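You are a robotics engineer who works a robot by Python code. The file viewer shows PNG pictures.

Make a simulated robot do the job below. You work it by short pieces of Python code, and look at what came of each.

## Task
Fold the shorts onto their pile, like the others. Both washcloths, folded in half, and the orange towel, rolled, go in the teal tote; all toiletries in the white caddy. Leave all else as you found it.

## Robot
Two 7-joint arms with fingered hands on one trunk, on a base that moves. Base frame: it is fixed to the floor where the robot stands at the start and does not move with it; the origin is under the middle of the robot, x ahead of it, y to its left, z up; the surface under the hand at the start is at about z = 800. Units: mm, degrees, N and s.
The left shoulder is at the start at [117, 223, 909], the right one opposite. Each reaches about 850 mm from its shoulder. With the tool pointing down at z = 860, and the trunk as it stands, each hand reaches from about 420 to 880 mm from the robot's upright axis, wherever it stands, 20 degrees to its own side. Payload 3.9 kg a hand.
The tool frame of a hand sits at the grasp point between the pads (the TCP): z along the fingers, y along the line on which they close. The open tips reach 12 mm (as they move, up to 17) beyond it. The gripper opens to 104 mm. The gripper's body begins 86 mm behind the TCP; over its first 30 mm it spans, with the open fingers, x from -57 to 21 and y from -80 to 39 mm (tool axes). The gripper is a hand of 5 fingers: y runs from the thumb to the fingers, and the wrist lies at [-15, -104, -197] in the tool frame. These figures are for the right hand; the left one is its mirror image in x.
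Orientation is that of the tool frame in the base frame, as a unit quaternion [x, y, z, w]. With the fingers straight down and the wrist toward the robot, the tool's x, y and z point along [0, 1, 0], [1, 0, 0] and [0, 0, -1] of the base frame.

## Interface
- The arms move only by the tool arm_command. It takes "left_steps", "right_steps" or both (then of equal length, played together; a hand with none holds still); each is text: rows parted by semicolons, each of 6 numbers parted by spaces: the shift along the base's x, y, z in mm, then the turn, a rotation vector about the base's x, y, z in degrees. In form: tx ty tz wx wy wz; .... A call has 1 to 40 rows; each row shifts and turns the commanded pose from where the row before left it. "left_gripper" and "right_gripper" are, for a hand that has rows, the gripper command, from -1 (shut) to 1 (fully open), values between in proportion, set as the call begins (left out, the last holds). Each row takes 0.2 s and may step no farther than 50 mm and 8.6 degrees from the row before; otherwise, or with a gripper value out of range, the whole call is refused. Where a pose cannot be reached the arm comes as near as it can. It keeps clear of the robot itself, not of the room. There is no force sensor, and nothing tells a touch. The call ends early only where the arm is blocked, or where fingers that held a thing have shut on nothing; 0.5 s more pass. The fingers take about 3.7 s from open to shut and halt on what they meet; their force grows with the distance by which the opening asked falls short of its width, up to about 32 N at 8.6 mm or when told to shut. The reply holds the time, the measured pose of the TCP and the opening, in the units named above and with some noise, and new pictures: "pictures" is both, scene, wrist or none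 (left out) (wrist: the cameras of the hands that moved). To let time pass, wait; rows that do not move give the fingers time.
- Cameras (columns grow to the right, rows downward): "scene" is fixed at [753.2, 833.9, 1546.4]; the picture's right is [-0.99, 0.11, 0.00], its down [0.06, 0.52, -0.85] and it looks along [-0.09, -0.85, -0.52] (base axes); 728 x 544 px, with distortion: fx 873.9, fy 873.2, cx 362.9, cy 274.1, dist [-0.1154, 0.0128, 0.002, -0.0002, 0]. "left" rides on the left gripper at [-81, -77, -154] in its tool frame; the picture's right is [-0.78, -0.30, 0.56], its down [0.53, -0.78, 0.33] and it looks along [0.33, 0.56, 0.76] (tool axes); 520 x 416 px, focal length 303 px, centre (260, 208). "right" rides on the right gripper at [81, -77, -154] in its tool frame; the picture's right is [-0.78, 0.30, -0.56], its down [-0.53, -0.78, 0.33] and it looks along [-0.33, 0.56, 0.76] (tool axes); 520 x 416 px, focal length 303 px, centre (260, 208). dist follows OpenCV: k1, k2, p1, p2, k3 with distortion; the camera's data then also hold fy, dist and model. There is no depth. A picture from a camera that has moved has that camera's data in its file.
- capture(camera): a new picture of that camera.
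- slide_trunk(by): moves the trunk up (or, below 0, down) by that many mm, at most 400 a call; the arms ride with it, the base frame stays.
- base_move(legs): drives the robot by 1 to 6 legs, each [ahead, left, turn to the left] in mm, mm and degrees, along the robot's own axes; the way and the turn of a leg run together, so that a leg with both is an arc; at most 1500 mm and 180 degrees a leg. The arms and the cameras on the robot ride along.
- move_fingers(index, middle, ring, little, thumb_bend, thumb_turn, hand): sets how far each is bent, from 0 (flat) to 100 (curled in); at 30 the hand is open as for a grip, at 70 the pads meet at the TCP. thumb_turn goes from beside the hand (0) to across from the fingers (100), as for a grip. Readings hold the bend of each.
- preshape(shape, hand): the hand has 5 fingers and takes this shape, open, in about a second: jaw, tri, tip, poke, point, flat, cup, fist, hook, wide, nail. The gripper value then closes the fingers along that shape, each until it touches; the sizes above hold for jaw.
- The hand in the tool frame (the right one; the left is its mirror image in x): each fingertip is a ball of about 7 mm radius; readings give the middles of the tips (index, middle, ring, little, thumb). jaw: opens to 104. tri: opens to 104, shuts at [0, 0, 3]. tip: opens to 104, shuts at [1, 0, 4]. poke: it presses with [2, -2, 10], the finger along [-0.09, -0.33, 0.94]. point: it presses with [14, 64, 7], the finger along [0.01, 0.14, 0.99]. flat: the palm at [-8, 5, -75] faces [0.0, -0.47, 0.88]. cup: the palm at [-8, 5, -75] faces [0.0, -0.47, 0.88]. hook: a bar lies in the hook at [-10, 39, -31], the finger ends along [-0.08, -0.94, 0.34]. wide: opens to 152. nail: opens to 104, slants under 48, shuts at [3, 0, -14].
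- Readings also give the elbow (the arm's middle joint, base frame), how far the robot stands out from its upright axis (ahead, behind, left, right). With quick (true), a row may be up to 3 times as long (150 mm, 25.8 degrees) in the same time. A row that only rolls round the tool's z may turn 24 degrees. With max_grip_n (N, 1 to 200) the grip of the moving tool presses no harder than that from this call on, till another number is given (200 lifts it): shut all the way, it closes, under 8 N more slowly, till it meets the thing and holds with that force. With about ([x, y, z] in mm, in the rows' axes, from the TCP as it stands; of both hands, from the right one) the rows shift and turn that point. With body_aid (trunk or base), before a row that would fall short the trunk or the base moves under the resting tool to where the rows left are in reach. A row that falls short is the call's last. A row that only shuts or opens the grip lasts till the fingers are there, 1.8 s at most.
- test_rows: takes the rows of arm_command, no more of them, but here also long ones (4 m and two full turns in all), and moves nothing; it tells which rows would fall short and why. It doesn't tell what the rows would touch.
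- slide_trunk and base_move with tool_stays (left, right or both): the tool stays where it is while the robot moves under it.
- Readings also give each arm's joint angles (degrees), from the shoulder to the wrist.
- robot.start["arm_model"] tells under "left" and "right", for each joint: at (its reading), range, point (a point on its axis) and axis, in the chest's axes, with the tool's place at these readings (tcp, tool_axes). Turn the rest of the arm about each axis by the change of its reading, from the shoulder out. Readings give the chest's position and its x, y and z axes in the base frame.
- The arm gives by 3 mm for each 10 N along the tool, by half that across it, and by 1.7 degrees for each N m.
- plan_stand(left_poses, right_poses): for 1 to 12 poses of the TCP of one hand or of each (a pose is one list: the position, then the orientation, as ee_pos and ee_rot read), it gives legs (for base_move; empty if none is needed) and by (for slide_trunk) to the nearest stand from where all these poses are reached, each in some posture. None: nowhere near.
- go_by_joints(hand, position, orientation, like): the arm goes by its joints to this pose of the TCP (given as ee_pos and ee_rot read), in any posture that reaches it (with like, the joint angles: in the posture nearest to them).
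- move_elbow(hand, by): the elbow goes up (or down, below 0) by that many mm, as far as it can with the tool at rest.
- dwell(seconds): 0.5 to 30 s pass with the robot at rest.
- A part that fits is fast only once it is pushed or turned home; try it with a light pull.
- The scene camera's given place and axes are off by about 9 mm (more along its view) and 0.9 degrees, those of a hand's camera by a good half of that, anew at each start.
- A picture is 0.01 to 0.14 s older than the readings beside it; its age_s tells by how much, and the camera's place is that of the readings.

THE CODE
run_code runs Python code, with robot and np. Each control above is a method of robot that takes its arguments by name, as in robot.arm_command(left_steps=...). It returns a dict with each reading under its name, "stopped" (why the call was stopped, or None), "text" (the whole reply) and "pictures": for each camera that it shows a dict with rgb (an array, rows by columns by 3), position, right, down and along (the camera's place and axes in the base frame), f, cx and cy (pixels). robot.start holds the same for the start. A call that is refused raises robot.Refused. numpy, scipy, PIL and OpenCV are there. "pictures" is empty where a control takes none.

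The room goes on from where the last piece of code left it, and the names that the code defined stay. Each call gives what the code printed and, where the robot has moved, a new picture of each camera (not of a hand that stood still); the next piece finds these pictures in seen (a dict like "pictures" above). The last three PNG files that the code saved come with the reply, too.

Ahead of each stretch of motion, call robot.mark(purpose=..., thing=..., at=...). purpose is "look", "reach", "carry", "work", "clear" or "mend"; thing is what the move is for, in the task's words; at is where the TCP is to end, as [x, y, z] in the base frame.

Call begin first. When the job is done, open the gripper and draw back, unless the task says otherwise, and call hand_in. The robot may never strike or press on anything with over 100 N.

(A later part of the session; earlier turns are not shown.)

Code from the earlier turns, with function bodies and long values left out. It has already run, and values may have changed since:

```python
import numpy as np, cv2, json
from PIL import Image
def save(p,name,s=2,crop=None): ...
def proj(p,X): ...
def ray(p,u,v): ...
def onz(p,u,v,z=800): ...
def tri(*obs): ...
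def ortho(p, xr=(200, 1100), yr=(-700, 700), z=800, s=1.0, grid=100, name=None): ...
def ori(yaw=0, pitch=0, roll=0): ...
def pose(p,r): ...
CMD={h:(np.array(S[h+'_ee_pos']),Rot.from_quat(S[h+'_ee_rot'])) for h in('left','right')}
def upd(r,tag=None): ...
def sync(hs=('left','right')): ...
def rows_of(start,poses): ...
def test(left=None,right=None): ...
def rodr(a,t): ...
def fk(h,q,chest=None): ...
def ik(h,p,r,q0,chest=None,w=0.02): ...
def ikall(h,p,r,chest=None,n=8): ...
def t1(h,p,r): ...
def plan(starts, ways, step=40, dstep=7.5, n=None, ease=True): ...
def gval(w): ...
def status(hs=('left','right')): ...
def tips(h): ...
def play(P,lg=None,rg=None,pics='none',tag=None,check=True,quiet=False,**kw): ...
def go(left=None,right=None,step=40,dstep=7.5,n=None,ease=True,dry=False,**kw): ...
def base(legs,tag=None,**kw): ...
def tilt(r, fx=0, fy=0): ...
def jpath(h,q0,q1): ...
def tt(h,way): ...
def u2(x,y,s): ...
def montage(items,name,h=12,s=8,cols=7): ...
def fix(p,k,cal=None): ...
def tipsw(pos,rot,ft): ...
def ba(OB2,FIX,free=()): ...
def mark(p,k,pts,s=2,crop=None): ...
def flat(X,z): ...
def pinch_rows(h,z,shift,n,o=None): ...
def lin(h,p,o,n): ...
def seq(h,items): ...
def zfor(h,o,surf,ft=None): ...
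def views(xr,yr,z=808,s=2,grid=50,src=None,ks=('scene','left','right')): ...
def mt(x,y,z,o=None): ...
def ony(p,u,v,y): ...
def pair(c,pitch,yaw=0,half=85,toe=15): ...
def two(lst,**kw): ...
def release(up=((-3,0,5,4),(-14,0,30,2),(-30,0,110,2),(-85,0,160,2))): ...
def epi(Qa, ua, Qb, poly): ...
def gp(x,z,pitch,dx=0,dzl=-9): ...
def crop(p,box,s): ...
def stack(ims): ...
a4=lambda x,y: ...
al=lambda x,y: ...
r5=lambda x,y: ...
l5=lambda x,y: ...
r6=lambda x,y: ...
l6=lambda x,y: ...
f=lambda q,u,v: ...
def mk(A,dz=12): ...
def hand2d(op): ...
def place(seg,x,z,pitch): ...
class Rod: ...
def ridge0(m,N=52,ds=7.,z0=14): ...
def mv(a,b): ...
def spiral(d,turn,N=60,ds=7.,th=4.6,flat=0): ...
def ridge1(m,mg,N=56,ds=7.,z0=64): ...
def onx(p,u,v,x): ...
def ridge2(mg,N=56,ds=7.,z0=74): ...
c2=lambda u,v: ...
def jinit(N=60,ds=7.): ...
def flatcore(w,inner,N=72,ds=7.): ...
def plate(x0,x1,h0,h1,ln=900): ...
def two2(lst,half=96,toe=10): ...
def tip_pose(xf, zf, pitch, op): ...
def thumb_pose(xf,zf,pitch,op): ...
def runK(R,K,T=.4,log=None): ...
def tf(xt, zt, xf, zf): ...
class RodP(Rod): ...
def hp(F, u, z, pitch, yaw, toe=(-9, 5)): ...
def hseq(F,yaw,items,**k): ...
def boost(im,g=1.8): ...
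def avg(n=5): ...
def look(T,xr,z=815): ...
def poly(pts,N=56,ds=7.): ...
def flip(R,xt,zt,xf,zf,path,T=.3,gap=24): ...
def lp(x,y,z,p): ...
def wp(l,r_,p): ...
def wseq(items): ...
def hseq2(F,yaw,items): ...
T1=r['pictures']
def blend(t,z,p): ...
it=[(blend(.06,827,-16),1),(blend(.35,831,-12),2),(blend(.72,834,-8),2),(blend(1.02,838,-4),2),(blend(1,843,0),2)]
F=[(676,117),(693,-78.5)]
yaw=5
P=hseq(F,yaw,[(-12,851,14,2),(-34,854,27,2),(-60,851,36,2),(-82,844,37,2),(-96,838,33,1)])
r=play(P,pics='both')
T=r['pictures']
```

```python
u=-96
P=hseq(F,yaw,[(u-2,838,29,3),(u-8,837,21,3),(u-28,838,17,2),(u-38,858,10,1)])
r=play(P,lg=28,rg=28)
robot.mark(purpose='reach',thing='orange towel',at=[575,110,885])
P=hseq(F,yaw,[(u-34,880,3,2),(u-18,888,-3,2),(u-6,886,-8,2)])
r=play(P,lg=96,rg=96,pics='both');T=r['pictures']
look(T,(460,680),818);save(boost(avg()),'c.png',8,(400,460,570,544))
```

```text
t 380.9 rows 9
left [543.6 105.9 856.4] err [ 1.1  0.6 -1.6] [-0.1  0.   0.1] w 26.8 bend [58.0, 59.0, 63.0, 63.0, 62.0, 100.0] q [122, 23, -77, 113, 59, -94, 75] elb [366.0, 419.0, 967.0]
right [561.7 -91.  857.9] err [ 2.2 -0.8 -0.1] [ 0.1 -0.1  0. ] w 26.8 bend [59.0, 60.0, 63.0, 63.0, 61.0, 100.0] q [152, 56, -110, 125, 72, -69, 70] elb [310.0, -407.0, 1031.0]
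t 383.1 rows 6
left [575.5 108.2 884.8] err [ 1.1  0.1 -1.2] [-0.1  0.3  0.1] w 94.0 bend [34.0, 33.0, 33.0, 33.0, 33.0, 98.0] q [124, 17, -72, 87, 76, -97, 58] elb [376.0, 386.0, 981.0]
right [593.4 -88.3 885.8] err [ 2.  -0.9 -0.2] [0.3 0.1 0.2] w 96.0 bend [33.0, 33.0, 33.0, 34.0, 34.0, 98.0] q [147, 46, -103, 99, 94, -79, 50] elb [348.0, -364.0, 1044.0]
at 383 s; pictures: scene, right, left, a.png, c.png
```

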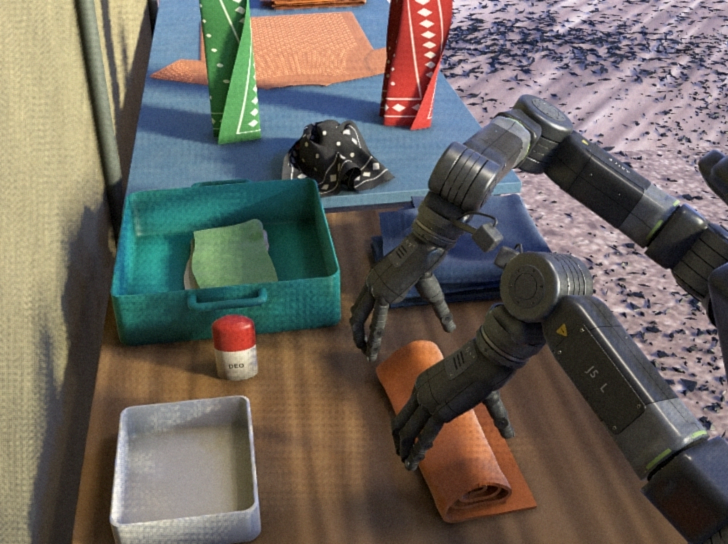

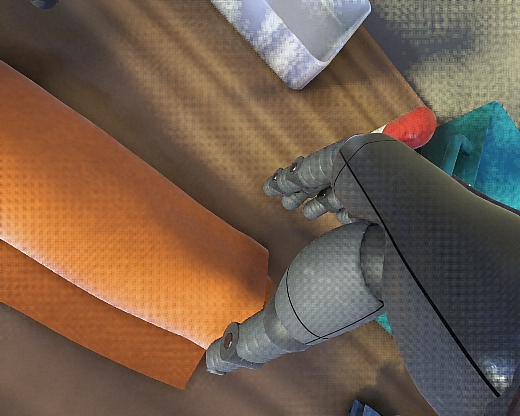

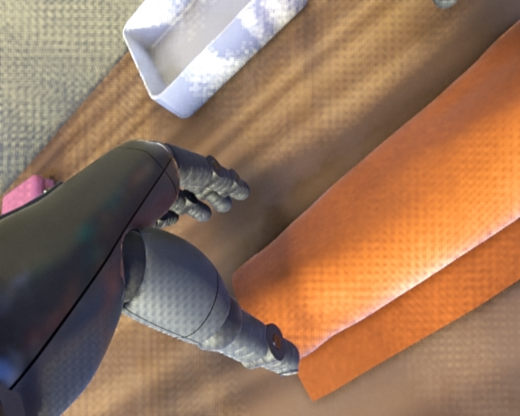

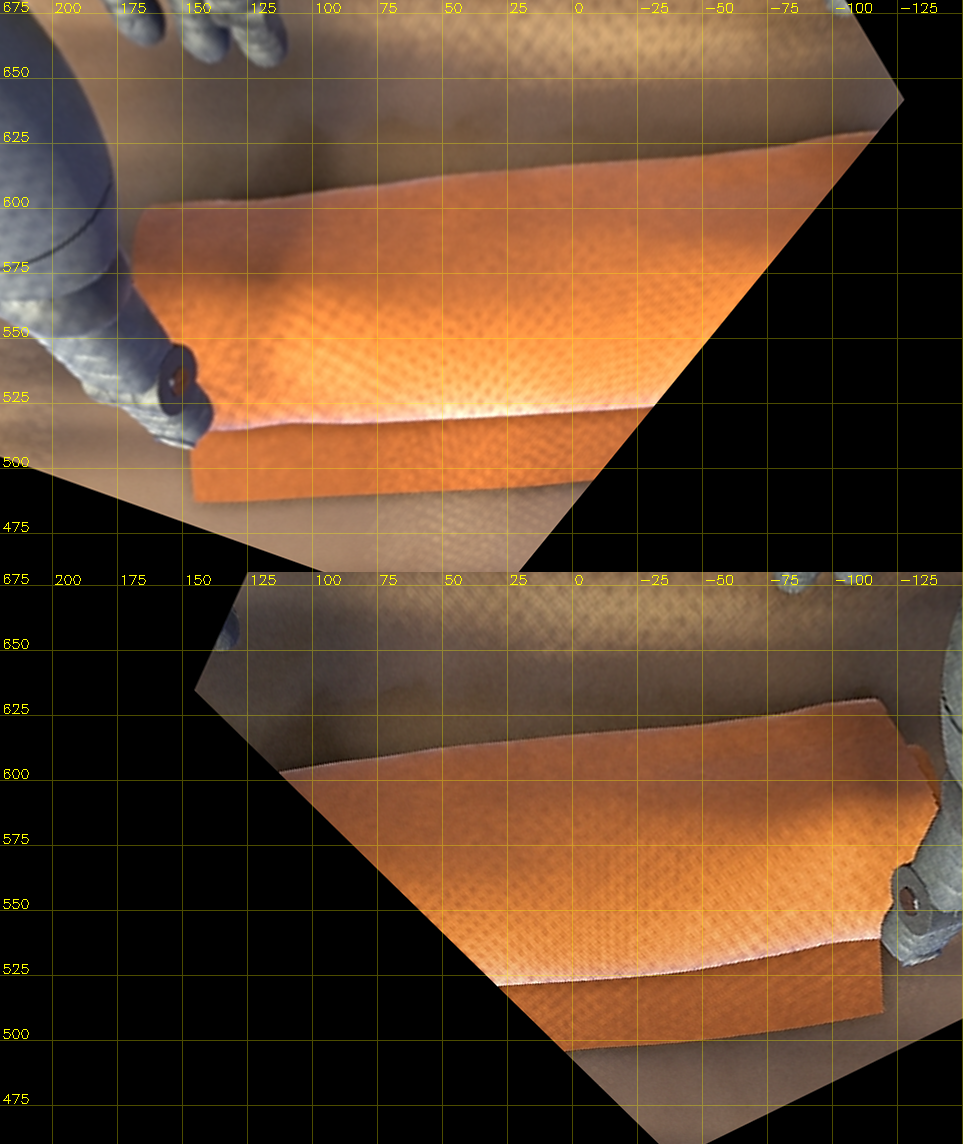

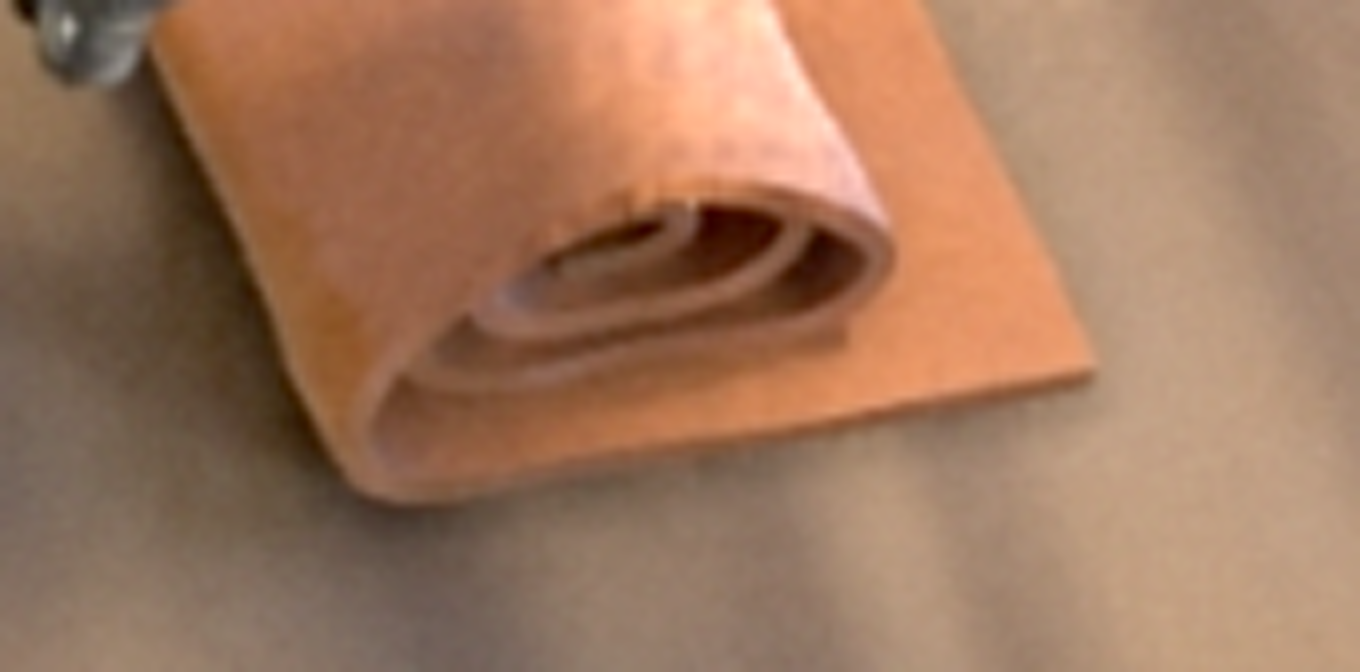

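```python
F=[(601,105),(619,-69)];yaw=5;toe=(-14,14)
robot.mark(purpose='reach',thing='orange towel',at=[582,103,828])
P=hseq(F,yaw,[(-19,874,-19,2),(-18,856,-26,2),(-19,836,-28,2),(-19,827.5,-28,2)],toe=toe)
print(robot.test_rows(**{h+'_steps':rows_of(CMD[h],P[h]) for h in P})['text'])
r=play(P,lg=60,rg=60,pics='both');T1=r['pictures']
print(tips('left').round(),tips('right').round())
save(boost(avg()),'c.png',8,(400,460,570,544))
look(T1,(480,690),825)
```

```text
every row is in reach
left fingertips at the last pose, as now bent (base frame): [[629.0, 89.0, 798.0], [631.0, 105.0, 797.0], [635.0, 122.0, 798.0], [645.0, 138.0, 812.0], [533.0, 113.0, 849.0]]
right fingertips at the last pose, as now bent (base frame): [[644.0, -48.0, 799.0], [649.0, -65.0, 797.0], [657.0, -80.0, 799.0], [668.0, -94.0, 814.0], [554.0, -89.0, 850.0]]
t 385.3 rows 8
left [583.8 104.1 827.6] err [1.7 0.8 0.1] [-0.1 -0.2 -0.1] w 60.0 bend [47.0, 48.0, 47.0, 46.0, 47.0, 100.0] q [118, 11, -72, 69, 86, -98, 44] elb [391.0, 357.0, 948.0]
right [602.  -71.5 828.5] err [ 1.9 -0.8  1. ] [-0.1 -0.   0.2] w 60.0 bend [47.0, 47.0, 47.0, 47.0, 47.0, 100.0] q [136, 37, -103, 80, 109, -84, 31] elb [393.0, -321.0, 1016.0]
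[[614.  92. 808.]
 [616. 108. 808.]
 [620. 126. 808.]
 [630. 140. 815.]
 [550. 111. 843.]] [[629. -55. 809.]
 [635. -70. 807.]
 [642. -86. 808.]
 [653. -98. 817.]
 [569. -84. 843.]]
at 385 s; pictures: scene, right, left, c.png, a.png
```

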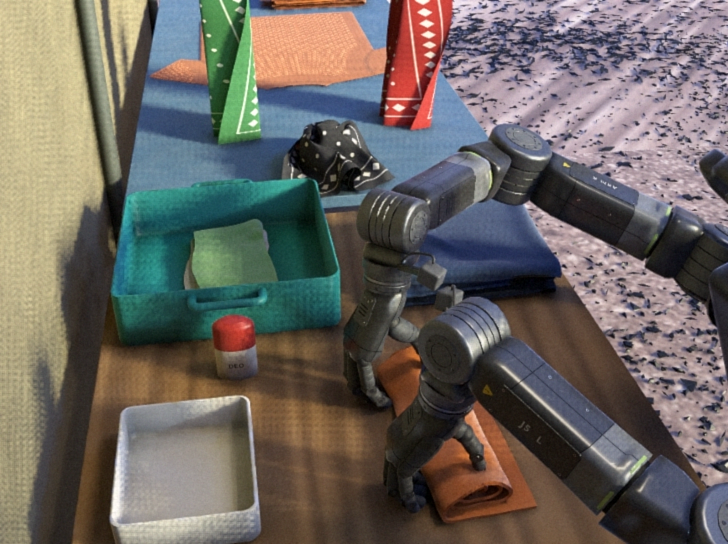

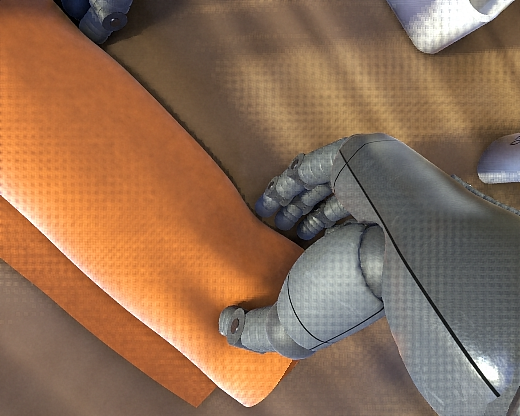

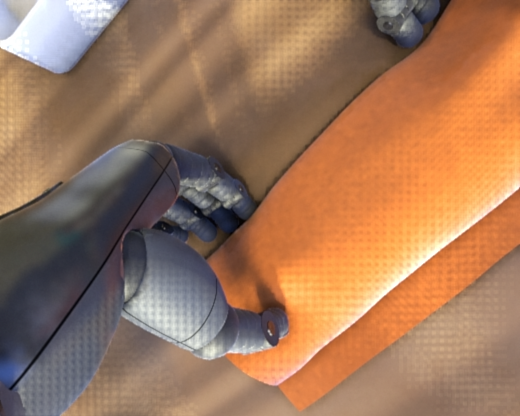

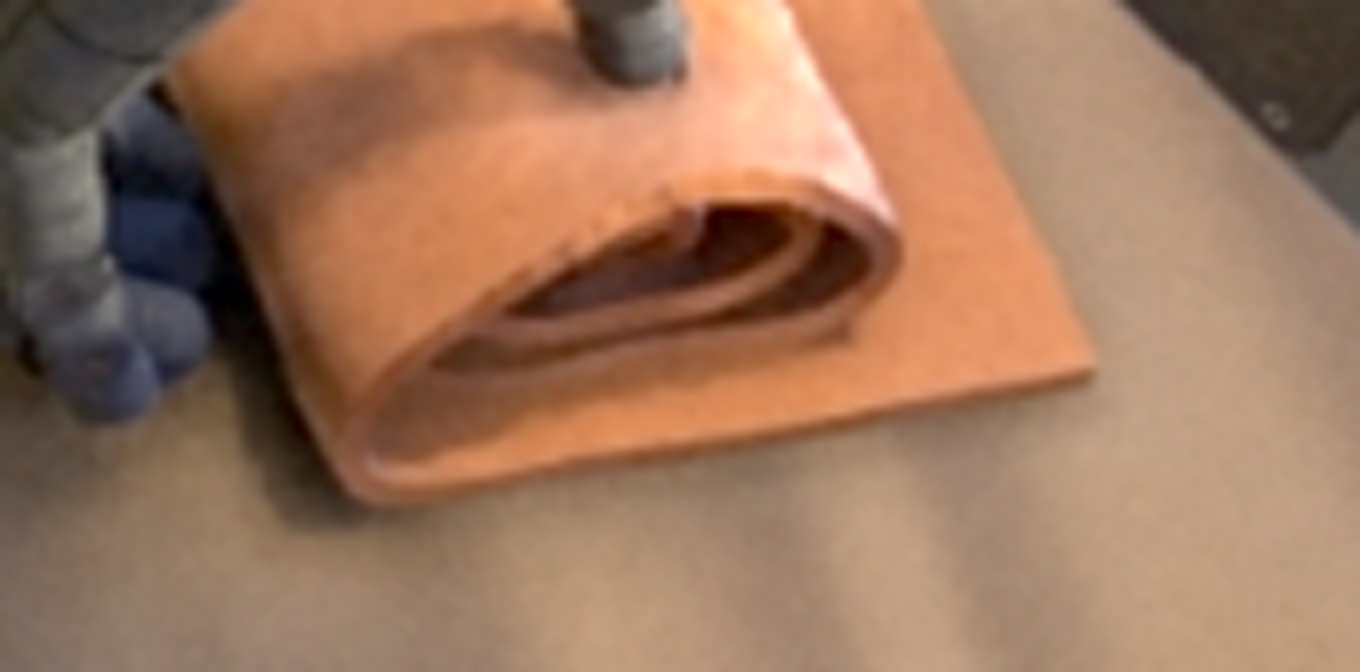

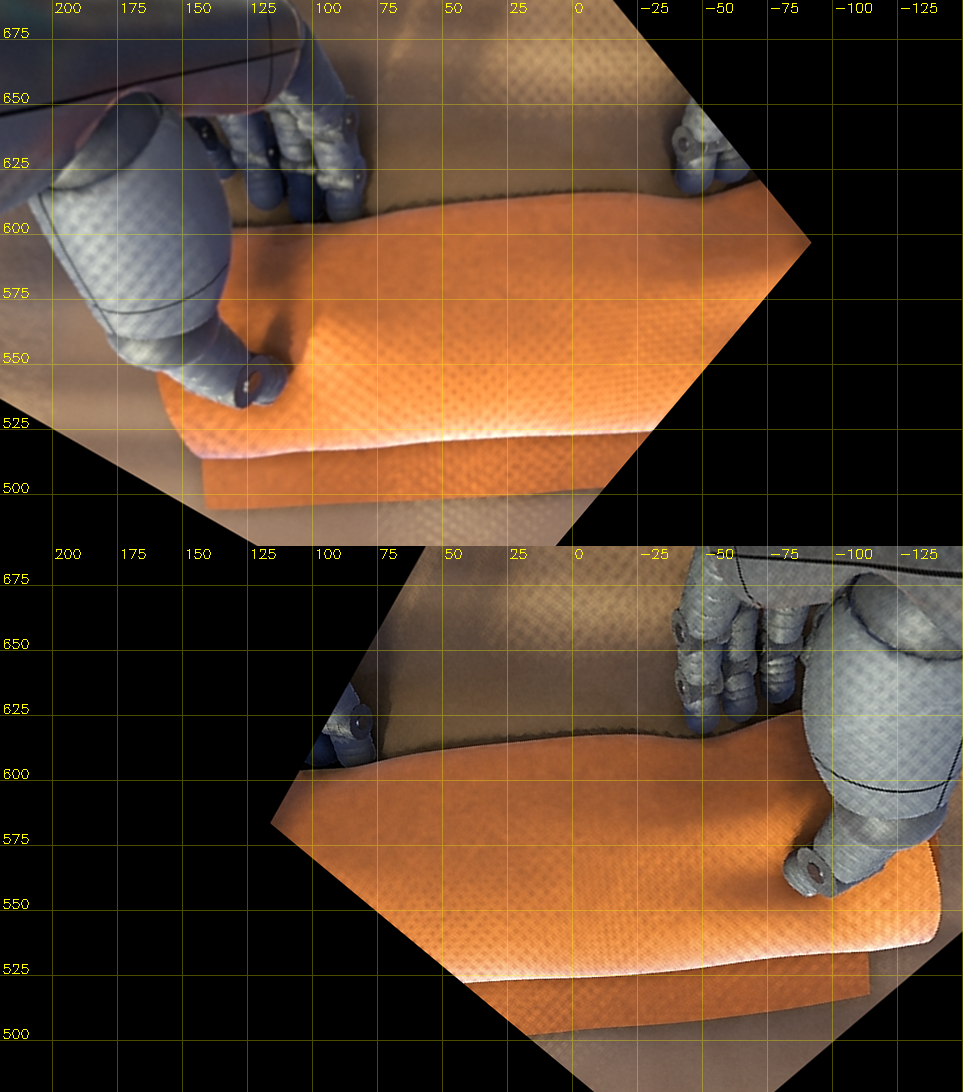

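```python
P=hseq(F,yaw,[(-22,823,-27,4),(-25,820.5,-24,4),(-27,821.5,-20,4)],toe=toe)
r=play(P,lg=0,rg=0,max_grip_n=12,pics='both');T2=r['pictures']
a=boost(avg())[420:544,380:600]
robot.mark(purpose='carry',thing='orange towel',at=[880,-410,860])
P=hseq(F,yaw,[(-27,834,-16,2),(-24,862,-9,2)],toe=toe)
r=play(P,pics='both');T=r['pictures']
b=boost(avg())[420:544,380:600]
save(np.vstack([a,b]),'c.png',5)
Image.fromarray(np.vstack([np.hstack([t['left']['rgb'],t['right']['rgb']]) for t in (T2,T)])).save('b.png')
```

```text
t 388.2 rows 12
left [574.6 102.3 822.4] err [ 0.5 -0.3  0.9] [-0.3  0.3 -0.1] w 3.2 bend [70.0, 71.0, 71.0, 72.0, 57.0, 100.0] q [117, 15, -72, 80, 81, -95, 50] elb [386.0, 378.0, 942.0]
right [593.3 -71.1 823.8] err [1.2 0.3 2.3] [-0.   0.2  0.1] w 1.2 bend [70.0, 71.0, 72.0, 72.0, 62.0, 100.0] q [138, 42, -102, 91, 102, -78, 37] elb [378.0, -345.0, 1015.0]
t 389.7 rows 4
left [578.3 103.1 860.1] err [ 1.2  0.2 -1.9] [-0.2  0.1  0.2] w 0.0 bend [70.0, 71.0, 72.0, 72.0, 59.0, 100.0] q [122, 17, -72, 88, 76, -93, 54] elb [379.0, 391.0, 964.0]
right [596.8 -71.7 862.3] err [ 1.7 -0.6  0.3] [0.2 0.1 0. ] w 0.0 bend [69.0, 70.0, 72.0, 72.0, 62.0, 100.0] q [144, 46, -102, 98, 96, -74, 41] elb [358.0, -362.0, 1030.0]
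at 390 s; pictures: scene, right, left, c.png, b.png
```

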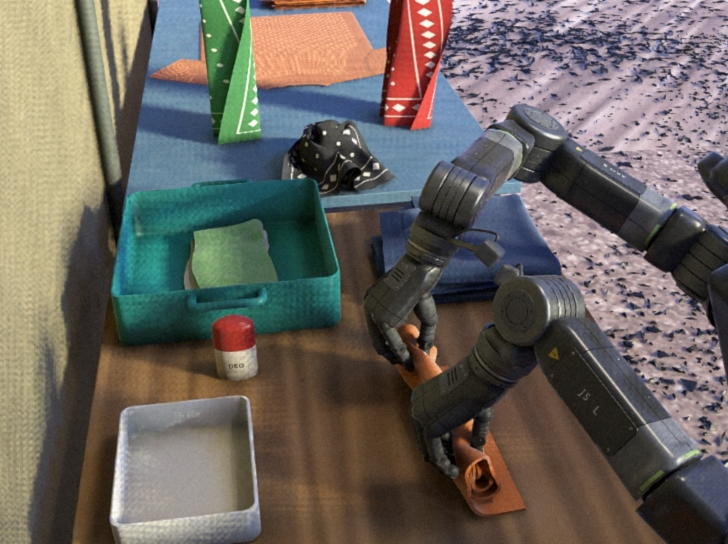

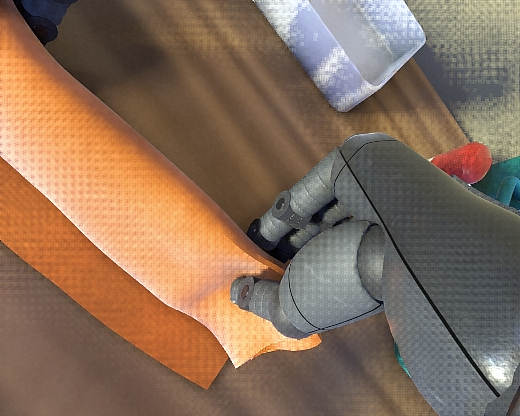

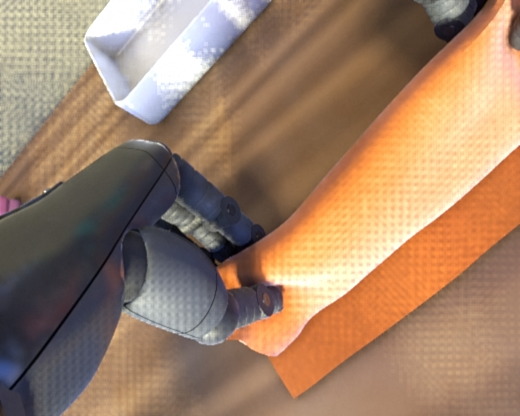

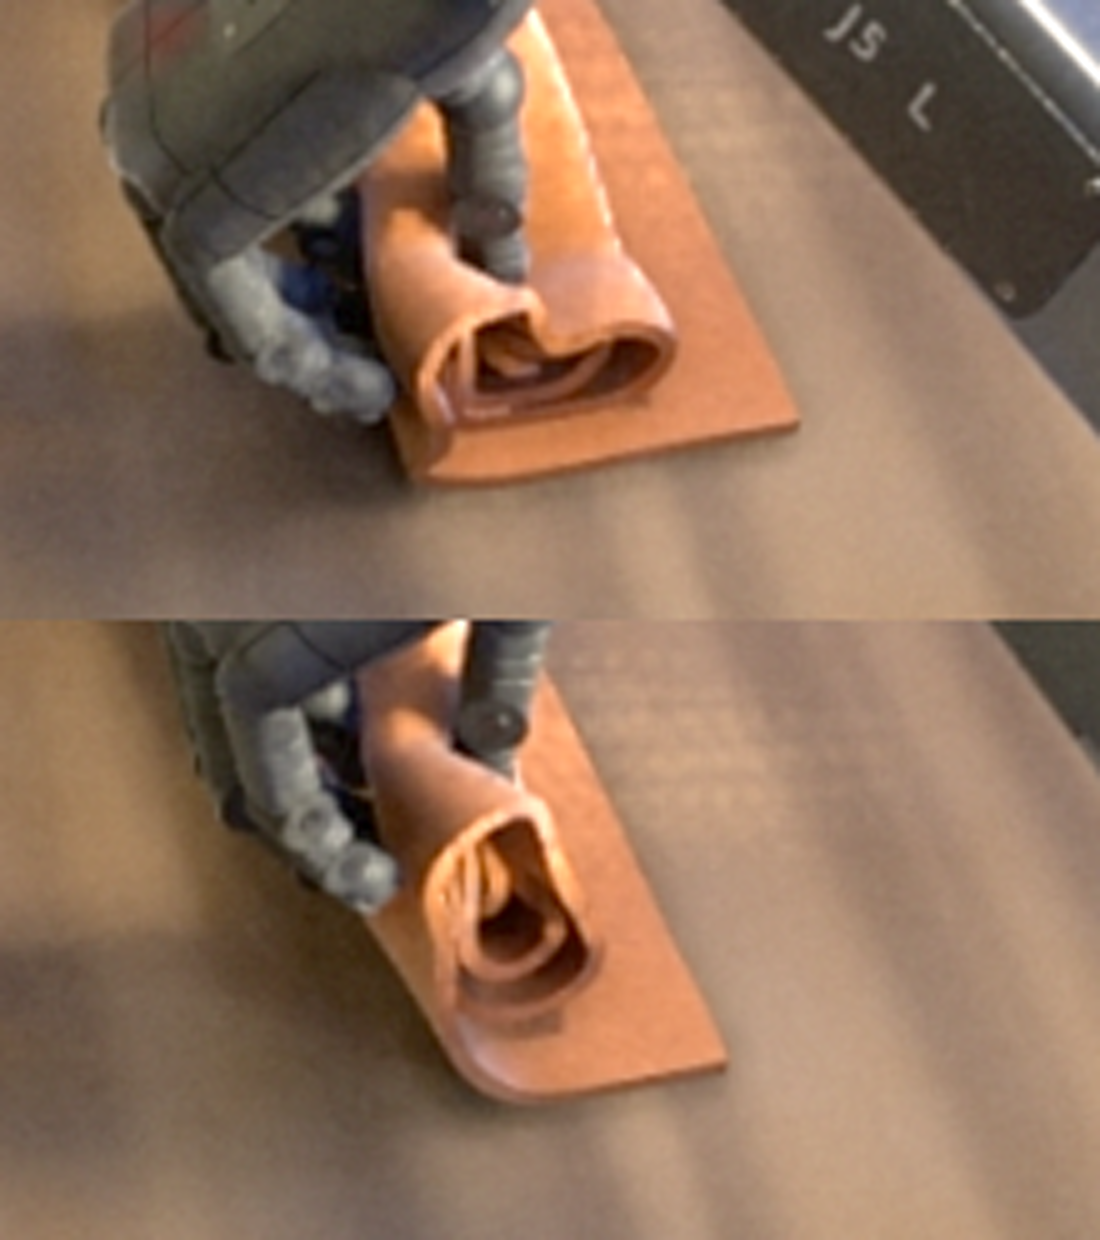

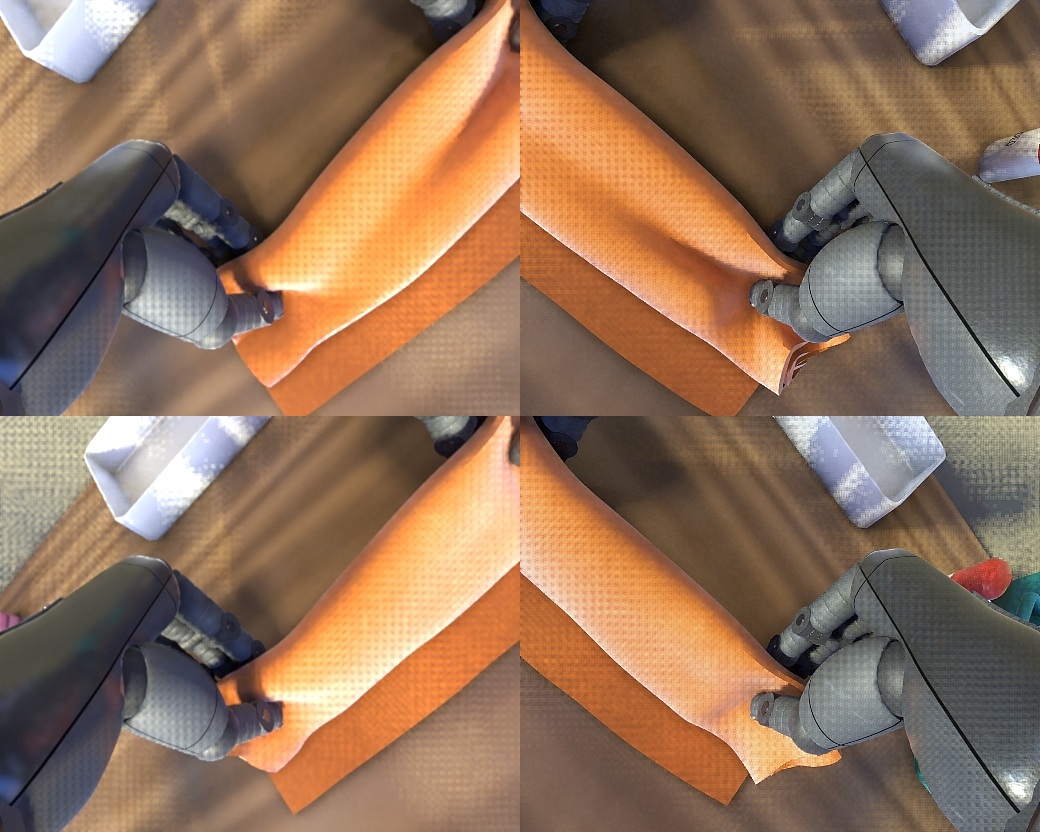

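```python
W=[hp(F,u,z,p,yaw,toe=toe) for u,z,p in[(-22,910,-4),(10,990,3),(62,1035,8)]]
P=go(left=[w[0] for w in W],right=[w[1] for w in W],step=28,dry=True)
print(len(P['left']))
```

```text
every row is in reach
left fingertips at the last pose, as now bent (base frame): [[664.0, 102.0, 1030.0], [667.0, 122.0, 1029.0], [668.0, 138.0, 1035.0], [671.0, 153.0, 1047.0], [640.0, 114.0, 1026.0]]
right fingertips at the last pose, as now bent (base frame): [[685.0, -56.0, 1030.0], [690.0, -75.0, 1029.0], [692.0, -91.0, 1036.0], [697.0, -105.0, 1048.0], [664.0, -71.0, 1028.0]]
9
at 390 s; pictures: scene
```

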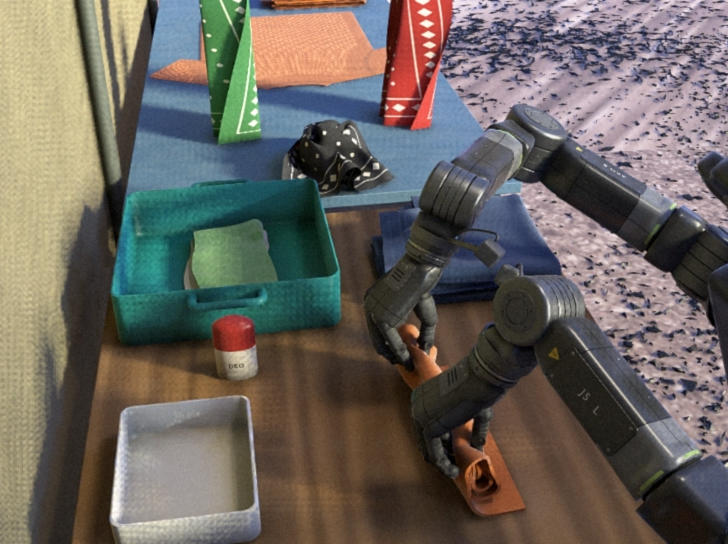

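```python
W=[hp(F,u,z,p,yaw,toe=toe) for u,z,p in[(-22,910,-4),(20,995,5),(120,1035,14)]]
r=go(left=[w[0] for w in W],right=[w[1] for w in W],step=30,pics='both');T=r['pictures']
print(r['text'][:1500])
sc=dict(T['scene']);sc['rgb']=avg();Sx=fix(sc,'S')
save(boost(sc['rgb']),'c.png',3,(200,120,620,460))
```

```text
t 392.1 rows 10
left [ 720.8  115.7 1034. ] err [ 0.3  0.2 -1. ] [0.1 0.2 0. ] w 0.4 bend [69.0, 70.0, 71.0, 72.0, 60.0, 100.0] q [136, 3, -70, 48, 66, -79, 28] elb [371.0, 308.0, 1047.0]
right [ 739.6  -59.4 1035.7] err [ 1.1 -0.9  0.7] [ 0.2  0.3 -0.2] w 0.0 bend [68.0, 70.0, 72.0, 72.0, 62.0, 100.0] q [147, 29, -96, 62, 91, -68, 22] elb [382.0, -280.0, 1077.0]
time_s: 392.1
left_ee_pos: [720.8, 115.7, 1034.0]
left_ee_rot: [0.755, 0.645, 0.099, 0.069]
left_width: 0.4
left_shape: jaw
left_bend: [69.0, 70.0, 71.0, 72.0, 60.0, 100.0]
left_fingertips: [[-7.6, 3.7, 4.6], [12.2, 2.3, 6.2], [27.0, -0.1, 1.6], [43.0, 1.5, -12.1], [-0.4, -23.1, 3.7]]
left_joint angles: [136.1, 3.0, -69.9, 47.7, 65.6, -79.0, 28.2]
left_elbow: [371.0, 308.0, 1047.0]
right_ee_pos: [739.6, -59.4, 1035.7]
right_ee_rot: [0.578, 0.807, 0.079, 0.09]
right_width: 0.0
right_shape: jaw
right_bend: [68.0, 70.0, 72.0, 72.0, 62.0, 100.0]
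right_fingertips: [[4.5, 5.2, 5.2], [-12.4, 4.0, 6.5], [-27.3, -0.4, -0.8], [-42.8, 2.3, -12.0], [-0.2, -18.9, 3.2]]
right_joint angles: [147.3, 29.0, -95.8, 61.6, 90.8, -68.1, 21.7]
right_elbow: [382.0, -280.0, 1077.0]
left joints allow a turn about the tool's z of: [40.0, -40.0]
right joints allow a turn about the tool's z of: [80.0, -50.0]
trunk travel left (down, up): [-59.0, 333.0]
robot x, y, heading: [-17.9, 41.1, 6.0]
stands out: [780.0, 450.0, 300.0, 440.0]
chest position: [67.3, 50.9, 922.3]
chest axes: [[0.9181, 0.1007, -0.3834], [-0.1086, 0.9941, 0.001], [0.3813, 0.0408, 0.9236]]
at 394 s; pictures: scene, right, left, c.png
```

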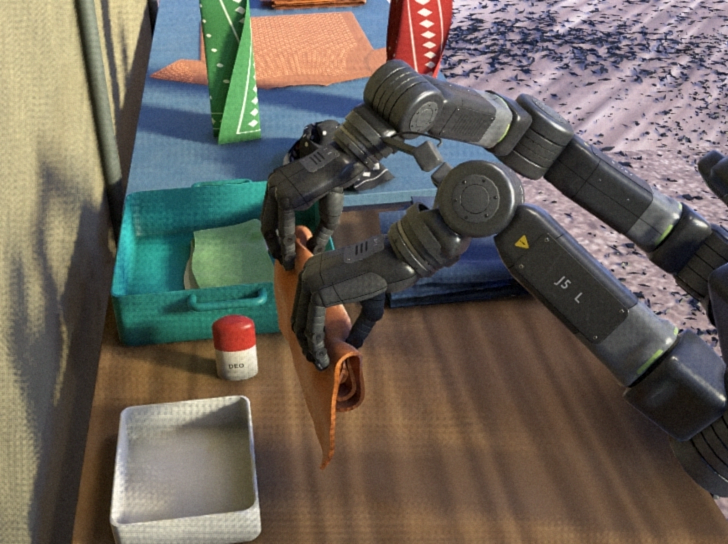

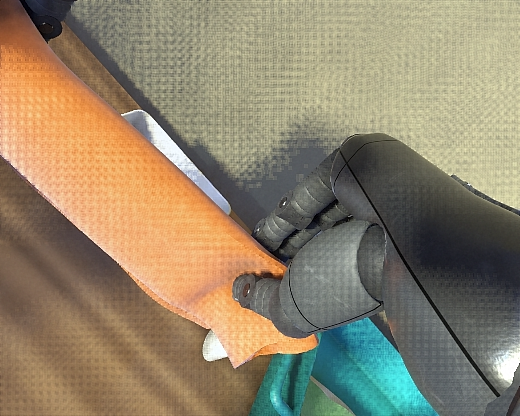

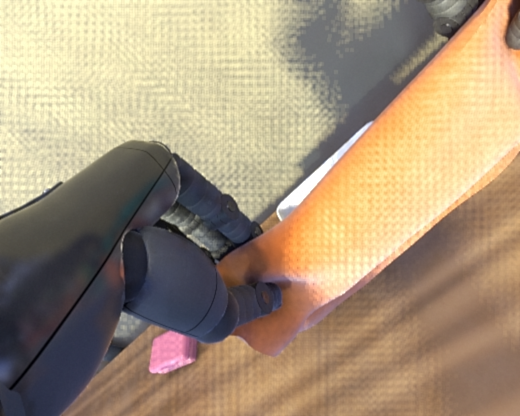

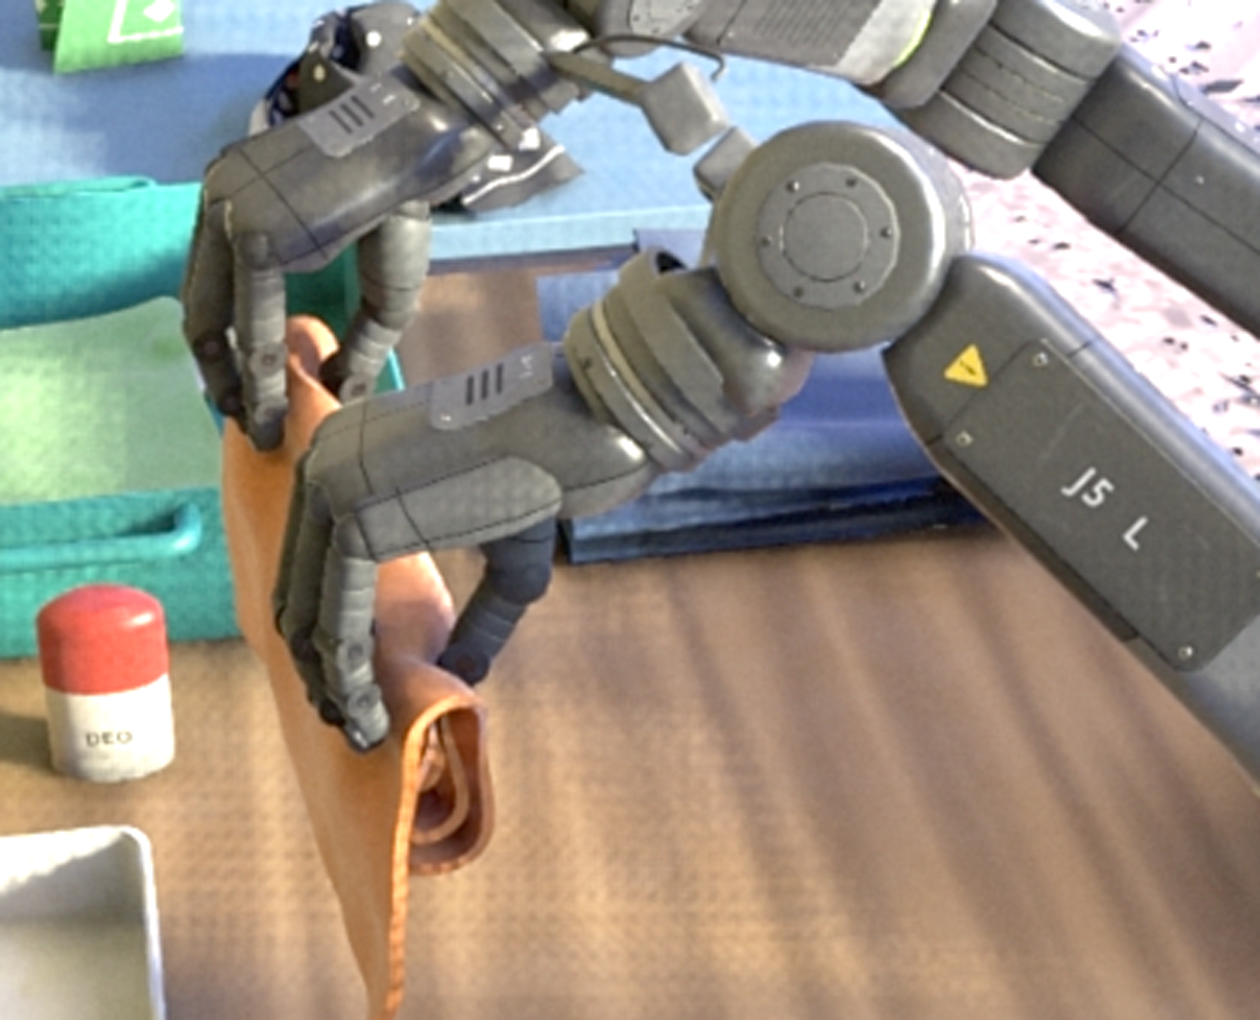

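```python
print('tail',ony(Sx,322,467,178),'tip',ony(Sx,345,411,170))
assert ony(Sx,322,467,178)[2]>900
r=base([[29,-362,-6]])
T={k:robot.capture(camera=k)['pictures'][k] for k in ('left','right','scene')}
sc=dict(T['scene']);sc['rgb']=avg();Sx=fix(sc,'S')
im=boost(sc['rgb']).copy()
im=cv2.resize(im[60:400,90:520],None,fx=3,fy=3,interpolation=cv2.INTER_CUBIC)
for h in('left','right'):
    uv,_=proj(Sx,tips(h))
    for q in uv: cv2.circle(im,(int((q[0]-90+.5)*3),int((q[1]-60+.5)*3)),4,(255,0,0),-1)
Image.fromarray(im).save('c.png')
```

```text
tail [726.10491204 178.         907.34217974] tip [700.01458547 170.         974.33131472]
base None [30.7, -317.4, -0.3] 396.5
left [ 773.8 -327.8 1033.2] err [0. 0. 0.] [0. 0. 0.] w 0.4 bend [69.0, 70.0, 71.0, 72.0, 60.0, 100.0] q [136, 3, -70, 48, 66, -79, 28] elb [447.0, -98.0, 1047.0]
right [ 772.4 -503.9 1034.6] err [0. 0. 0.] [0. 0. 0.] w 0.0 bend [68.0, 70.0, 72.0, 72.0, 62.0, 100.0] q [147, 29, -96, 62, 91, -68, 22] elb [392.0, -683.0, 1076.0]
at 398 s; pictures: scene, right, left, c.png
```

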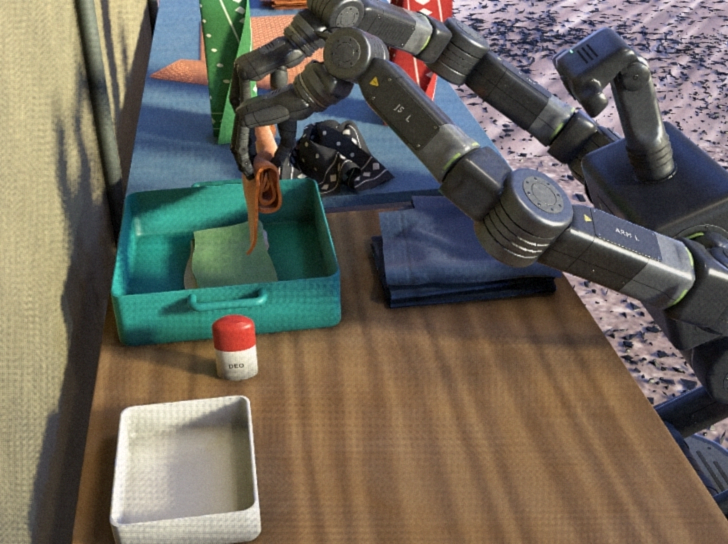

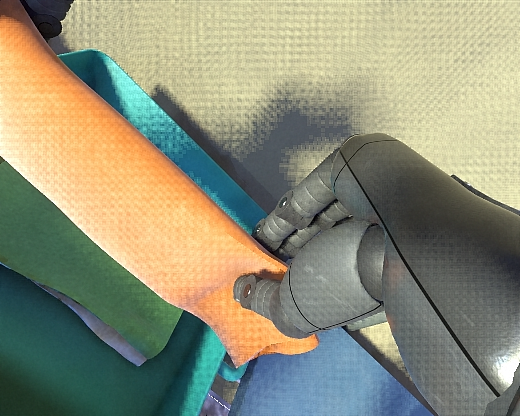

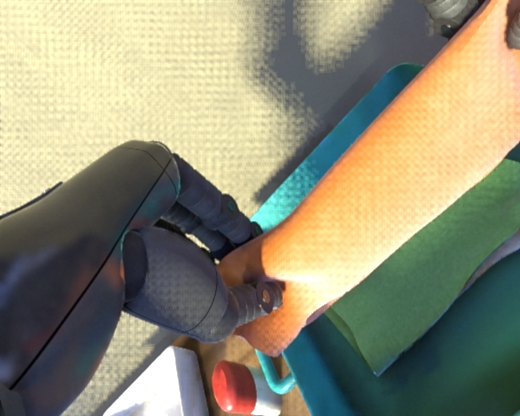

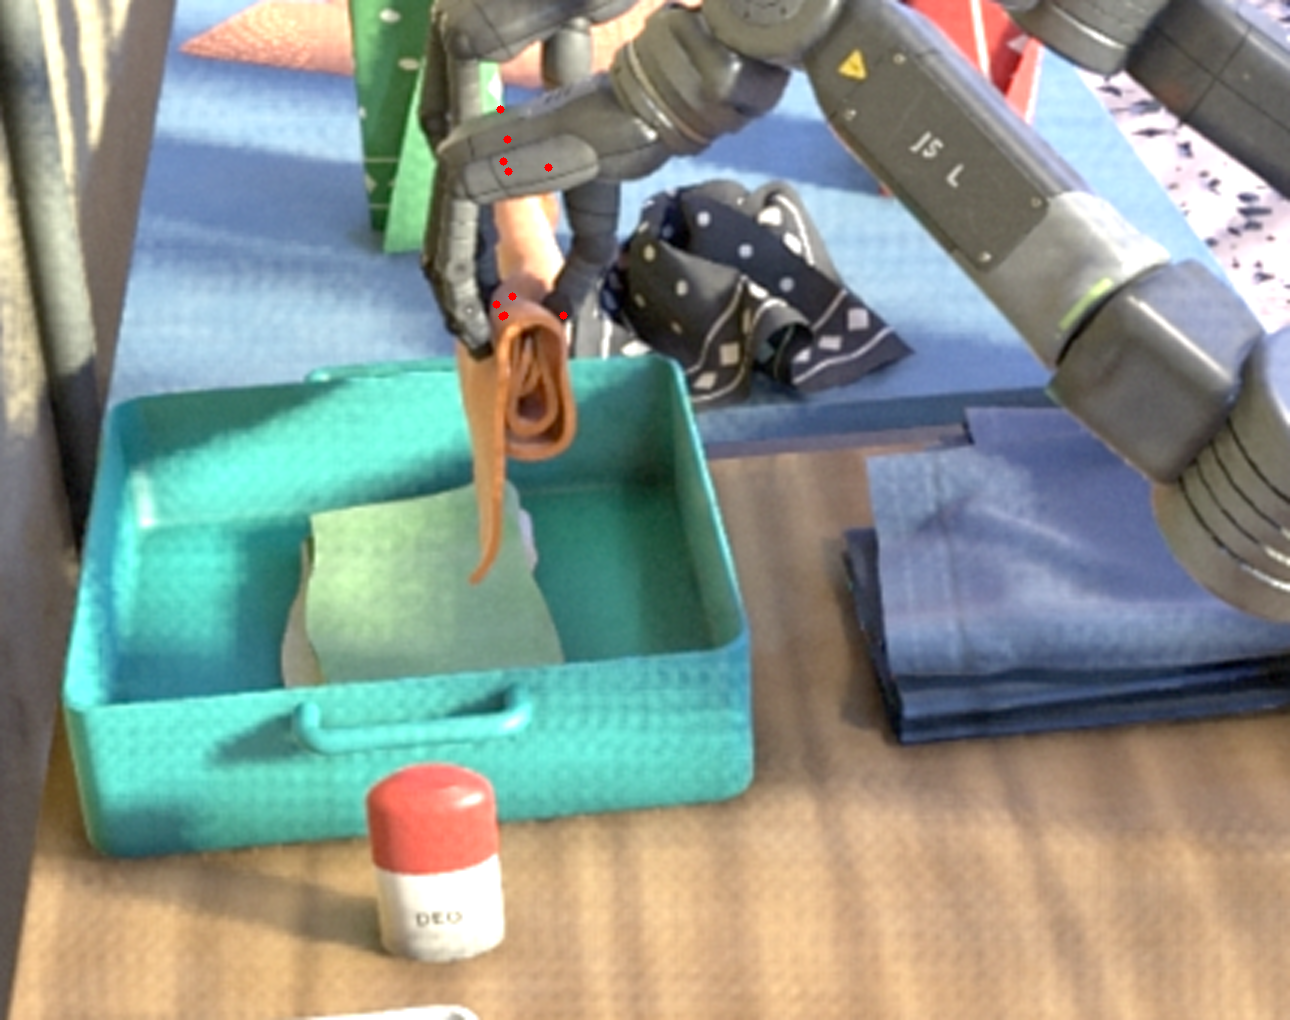

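```python
L,R=fix(T['left'],'L'),fix(T['right'],'R')
a=[np.hstack([ortho(c,(660,1050),(-620,-180),z=z,s=1.6,grid=50) for c in(L,R)]) for z in(890,815)]
Image.fromarray(np.vstack(a)).save('a.png')
# ends of the roll
for nm,c,uv in[('R end',R,(319,343)),('R end2',R,(238,366)),('L end',L,(275,354)),('L end2',L,(218,262))]:
    print(nm,[onz(c,*uv,z).round() for z in(1000,1030,1050)])
```

```text
R end [array([ 784., -596., 1000.]), array([ 758., -567., 1030.]), array([ 741., -548., 1050.])]
R end2 [array([ 730., -537., 1000.]), array([ 714., -519., 1030.]), array([ 704., -508., 1050.])]
L end [array([ 736., -297., 1000.]), array([ 717., -314., 1030.]), array([ 705., -325., 1050.])]
L end2 [array([ 838., -281., 1000.]), array([ 800., -301., 1030.]), array([ 775., -315., 1050.])]
at 398 s; pictures: a.png
```

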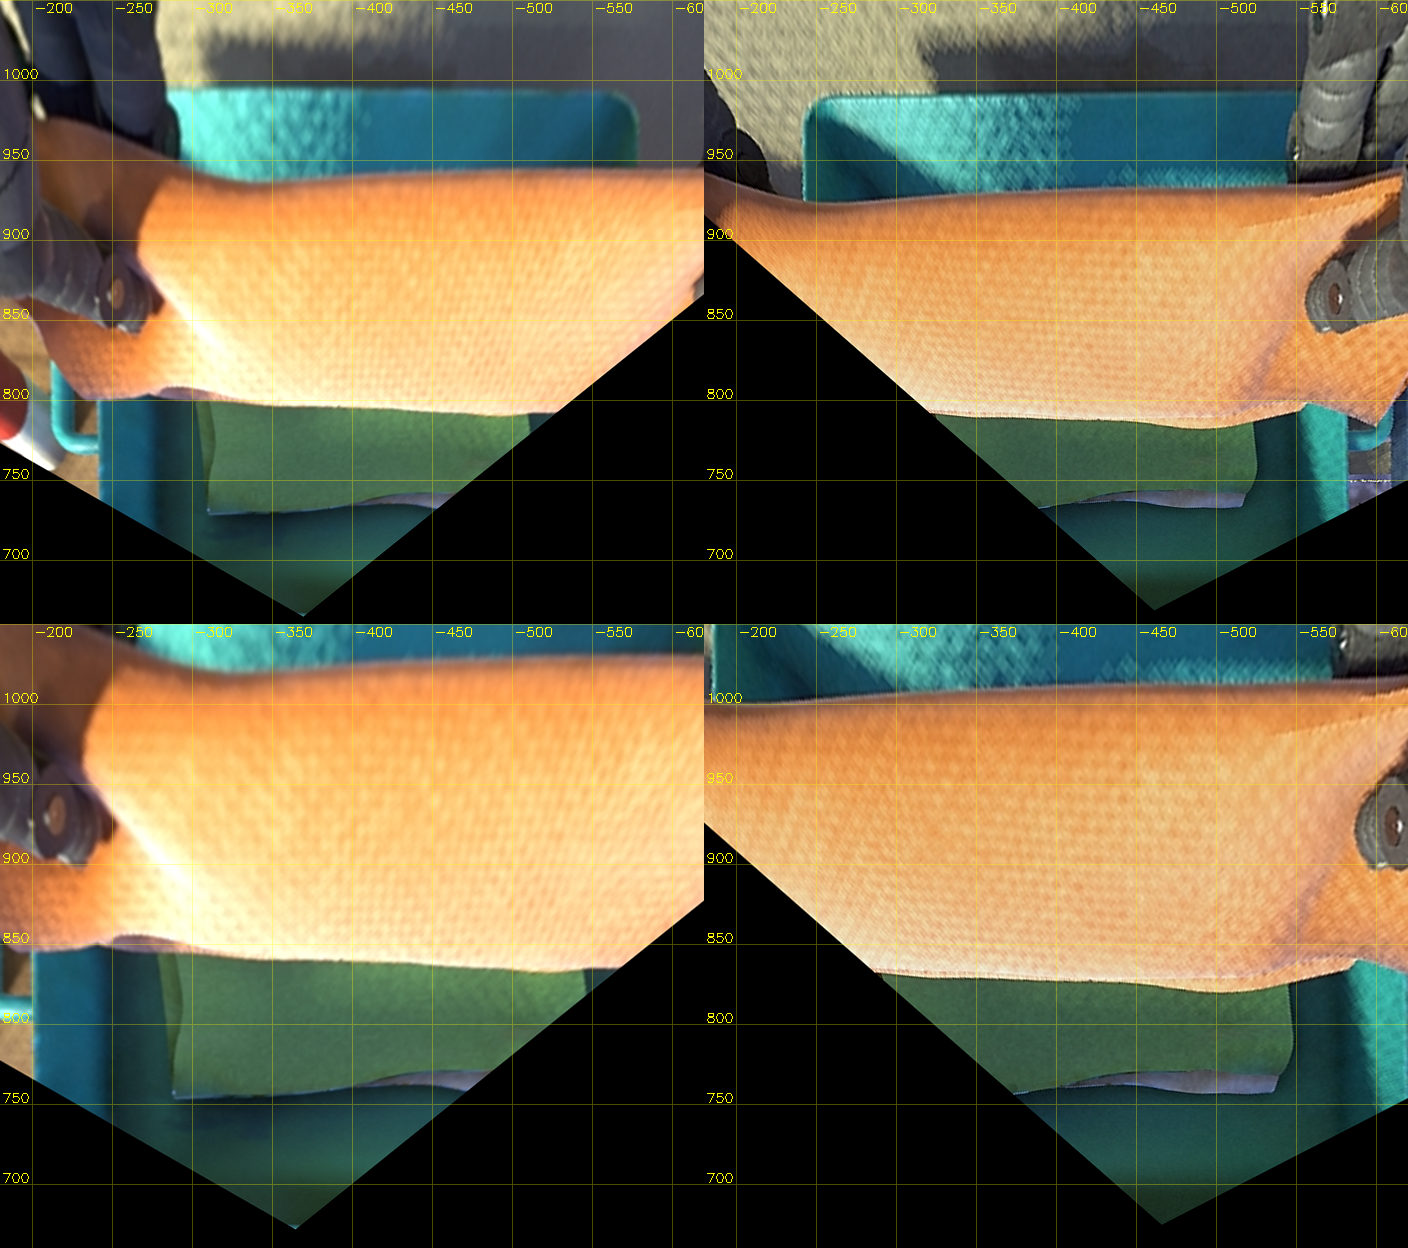

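```python
F=[(0,-320),(0,-496)];yaw=0
robot.mark(purpose='carry',thing='orange towel',at=[874,-320,880])
P=hseq(F,yaw,[(774,1005,14,2),(778,965,14,2),(790,946,14,1),(822,924,14,2),(855,898,14,2),(874,881,14,2)],toe=toe)
P2=dict(P)
st=dict(CMD)
for h in P: CMD[h]=P[h][-1]
Q=hseq(F,yaw,[(860,876,21,2),(836,866,28,2),(816,855,28,2)],toe=toe)
CMD.update(st)
print(robot.test_rows(**{h+'_steps':rows_of(CMD[h],P[h]+Q[h]) for h in P})['text'])
```

```text
every row is in reach
left fingertips at the last pose, as now bent (base frame): [[819.0, -328.0, 852.0], [822.0, -308.0, 852.0], [821.0, -292.0, 858.0], [820.0, -278.0, 872.0], [797.0, -316.0, 841.0]]
right fingertips at the last pose, as now bent (base frame): [[821.0, -490.0, 852.0], [824.0, -506.0, 853.0], [822.0, -522.0, 858.0], [821.0, -536.0, 871.0], [801.0, -501.0, 843.0]]
at 398 s; pictures: scene
```

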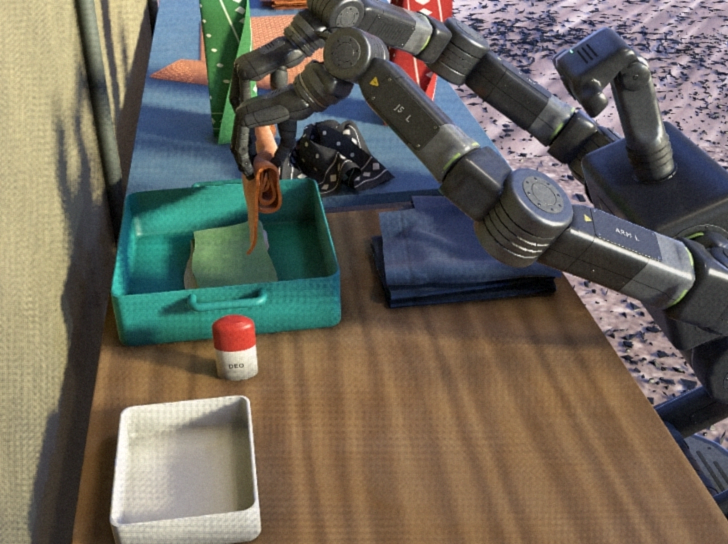

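```python
r=play(P,pics='both');T=r['pictures']
L,R=fix(T['left'],'L'),fix(T['right'],'R')
Image.fromarray(np.vstack([ortho(c,(720,950),(-600,-220),z=820,s=2.6,grid=25) for c in(L,R)])).save('a.png')
save(boost(avg()),'c.png',5,(110,160,360,350))
```

```text
t 401.7 rows 11
left [ 873.6 -319.6  881.3] err [-0.4  0.4  0.3] [0.1 0.1 0.3] w 0.4 bend [69.0, 70.0, 71.0, 72.0, 60.0, 100.0] q [124, -5, -78, 26, 66, -58, 20] elb [467.0, -143.0, 977.0]
right [ 874.2 -494.6  881. ] err [0.2 1.4 0. ] [ 0.1 -0.1  0.2] w 0.0 bend [68.0, 70.0, 71.0, 72.0, 62.0, 100.0] q [129, 21, -96, 46, 87, -51, 13] elb [449.0, -641.0, 995.0]
at 402 s; pictures: scene, right, left, a.png, c.png
```

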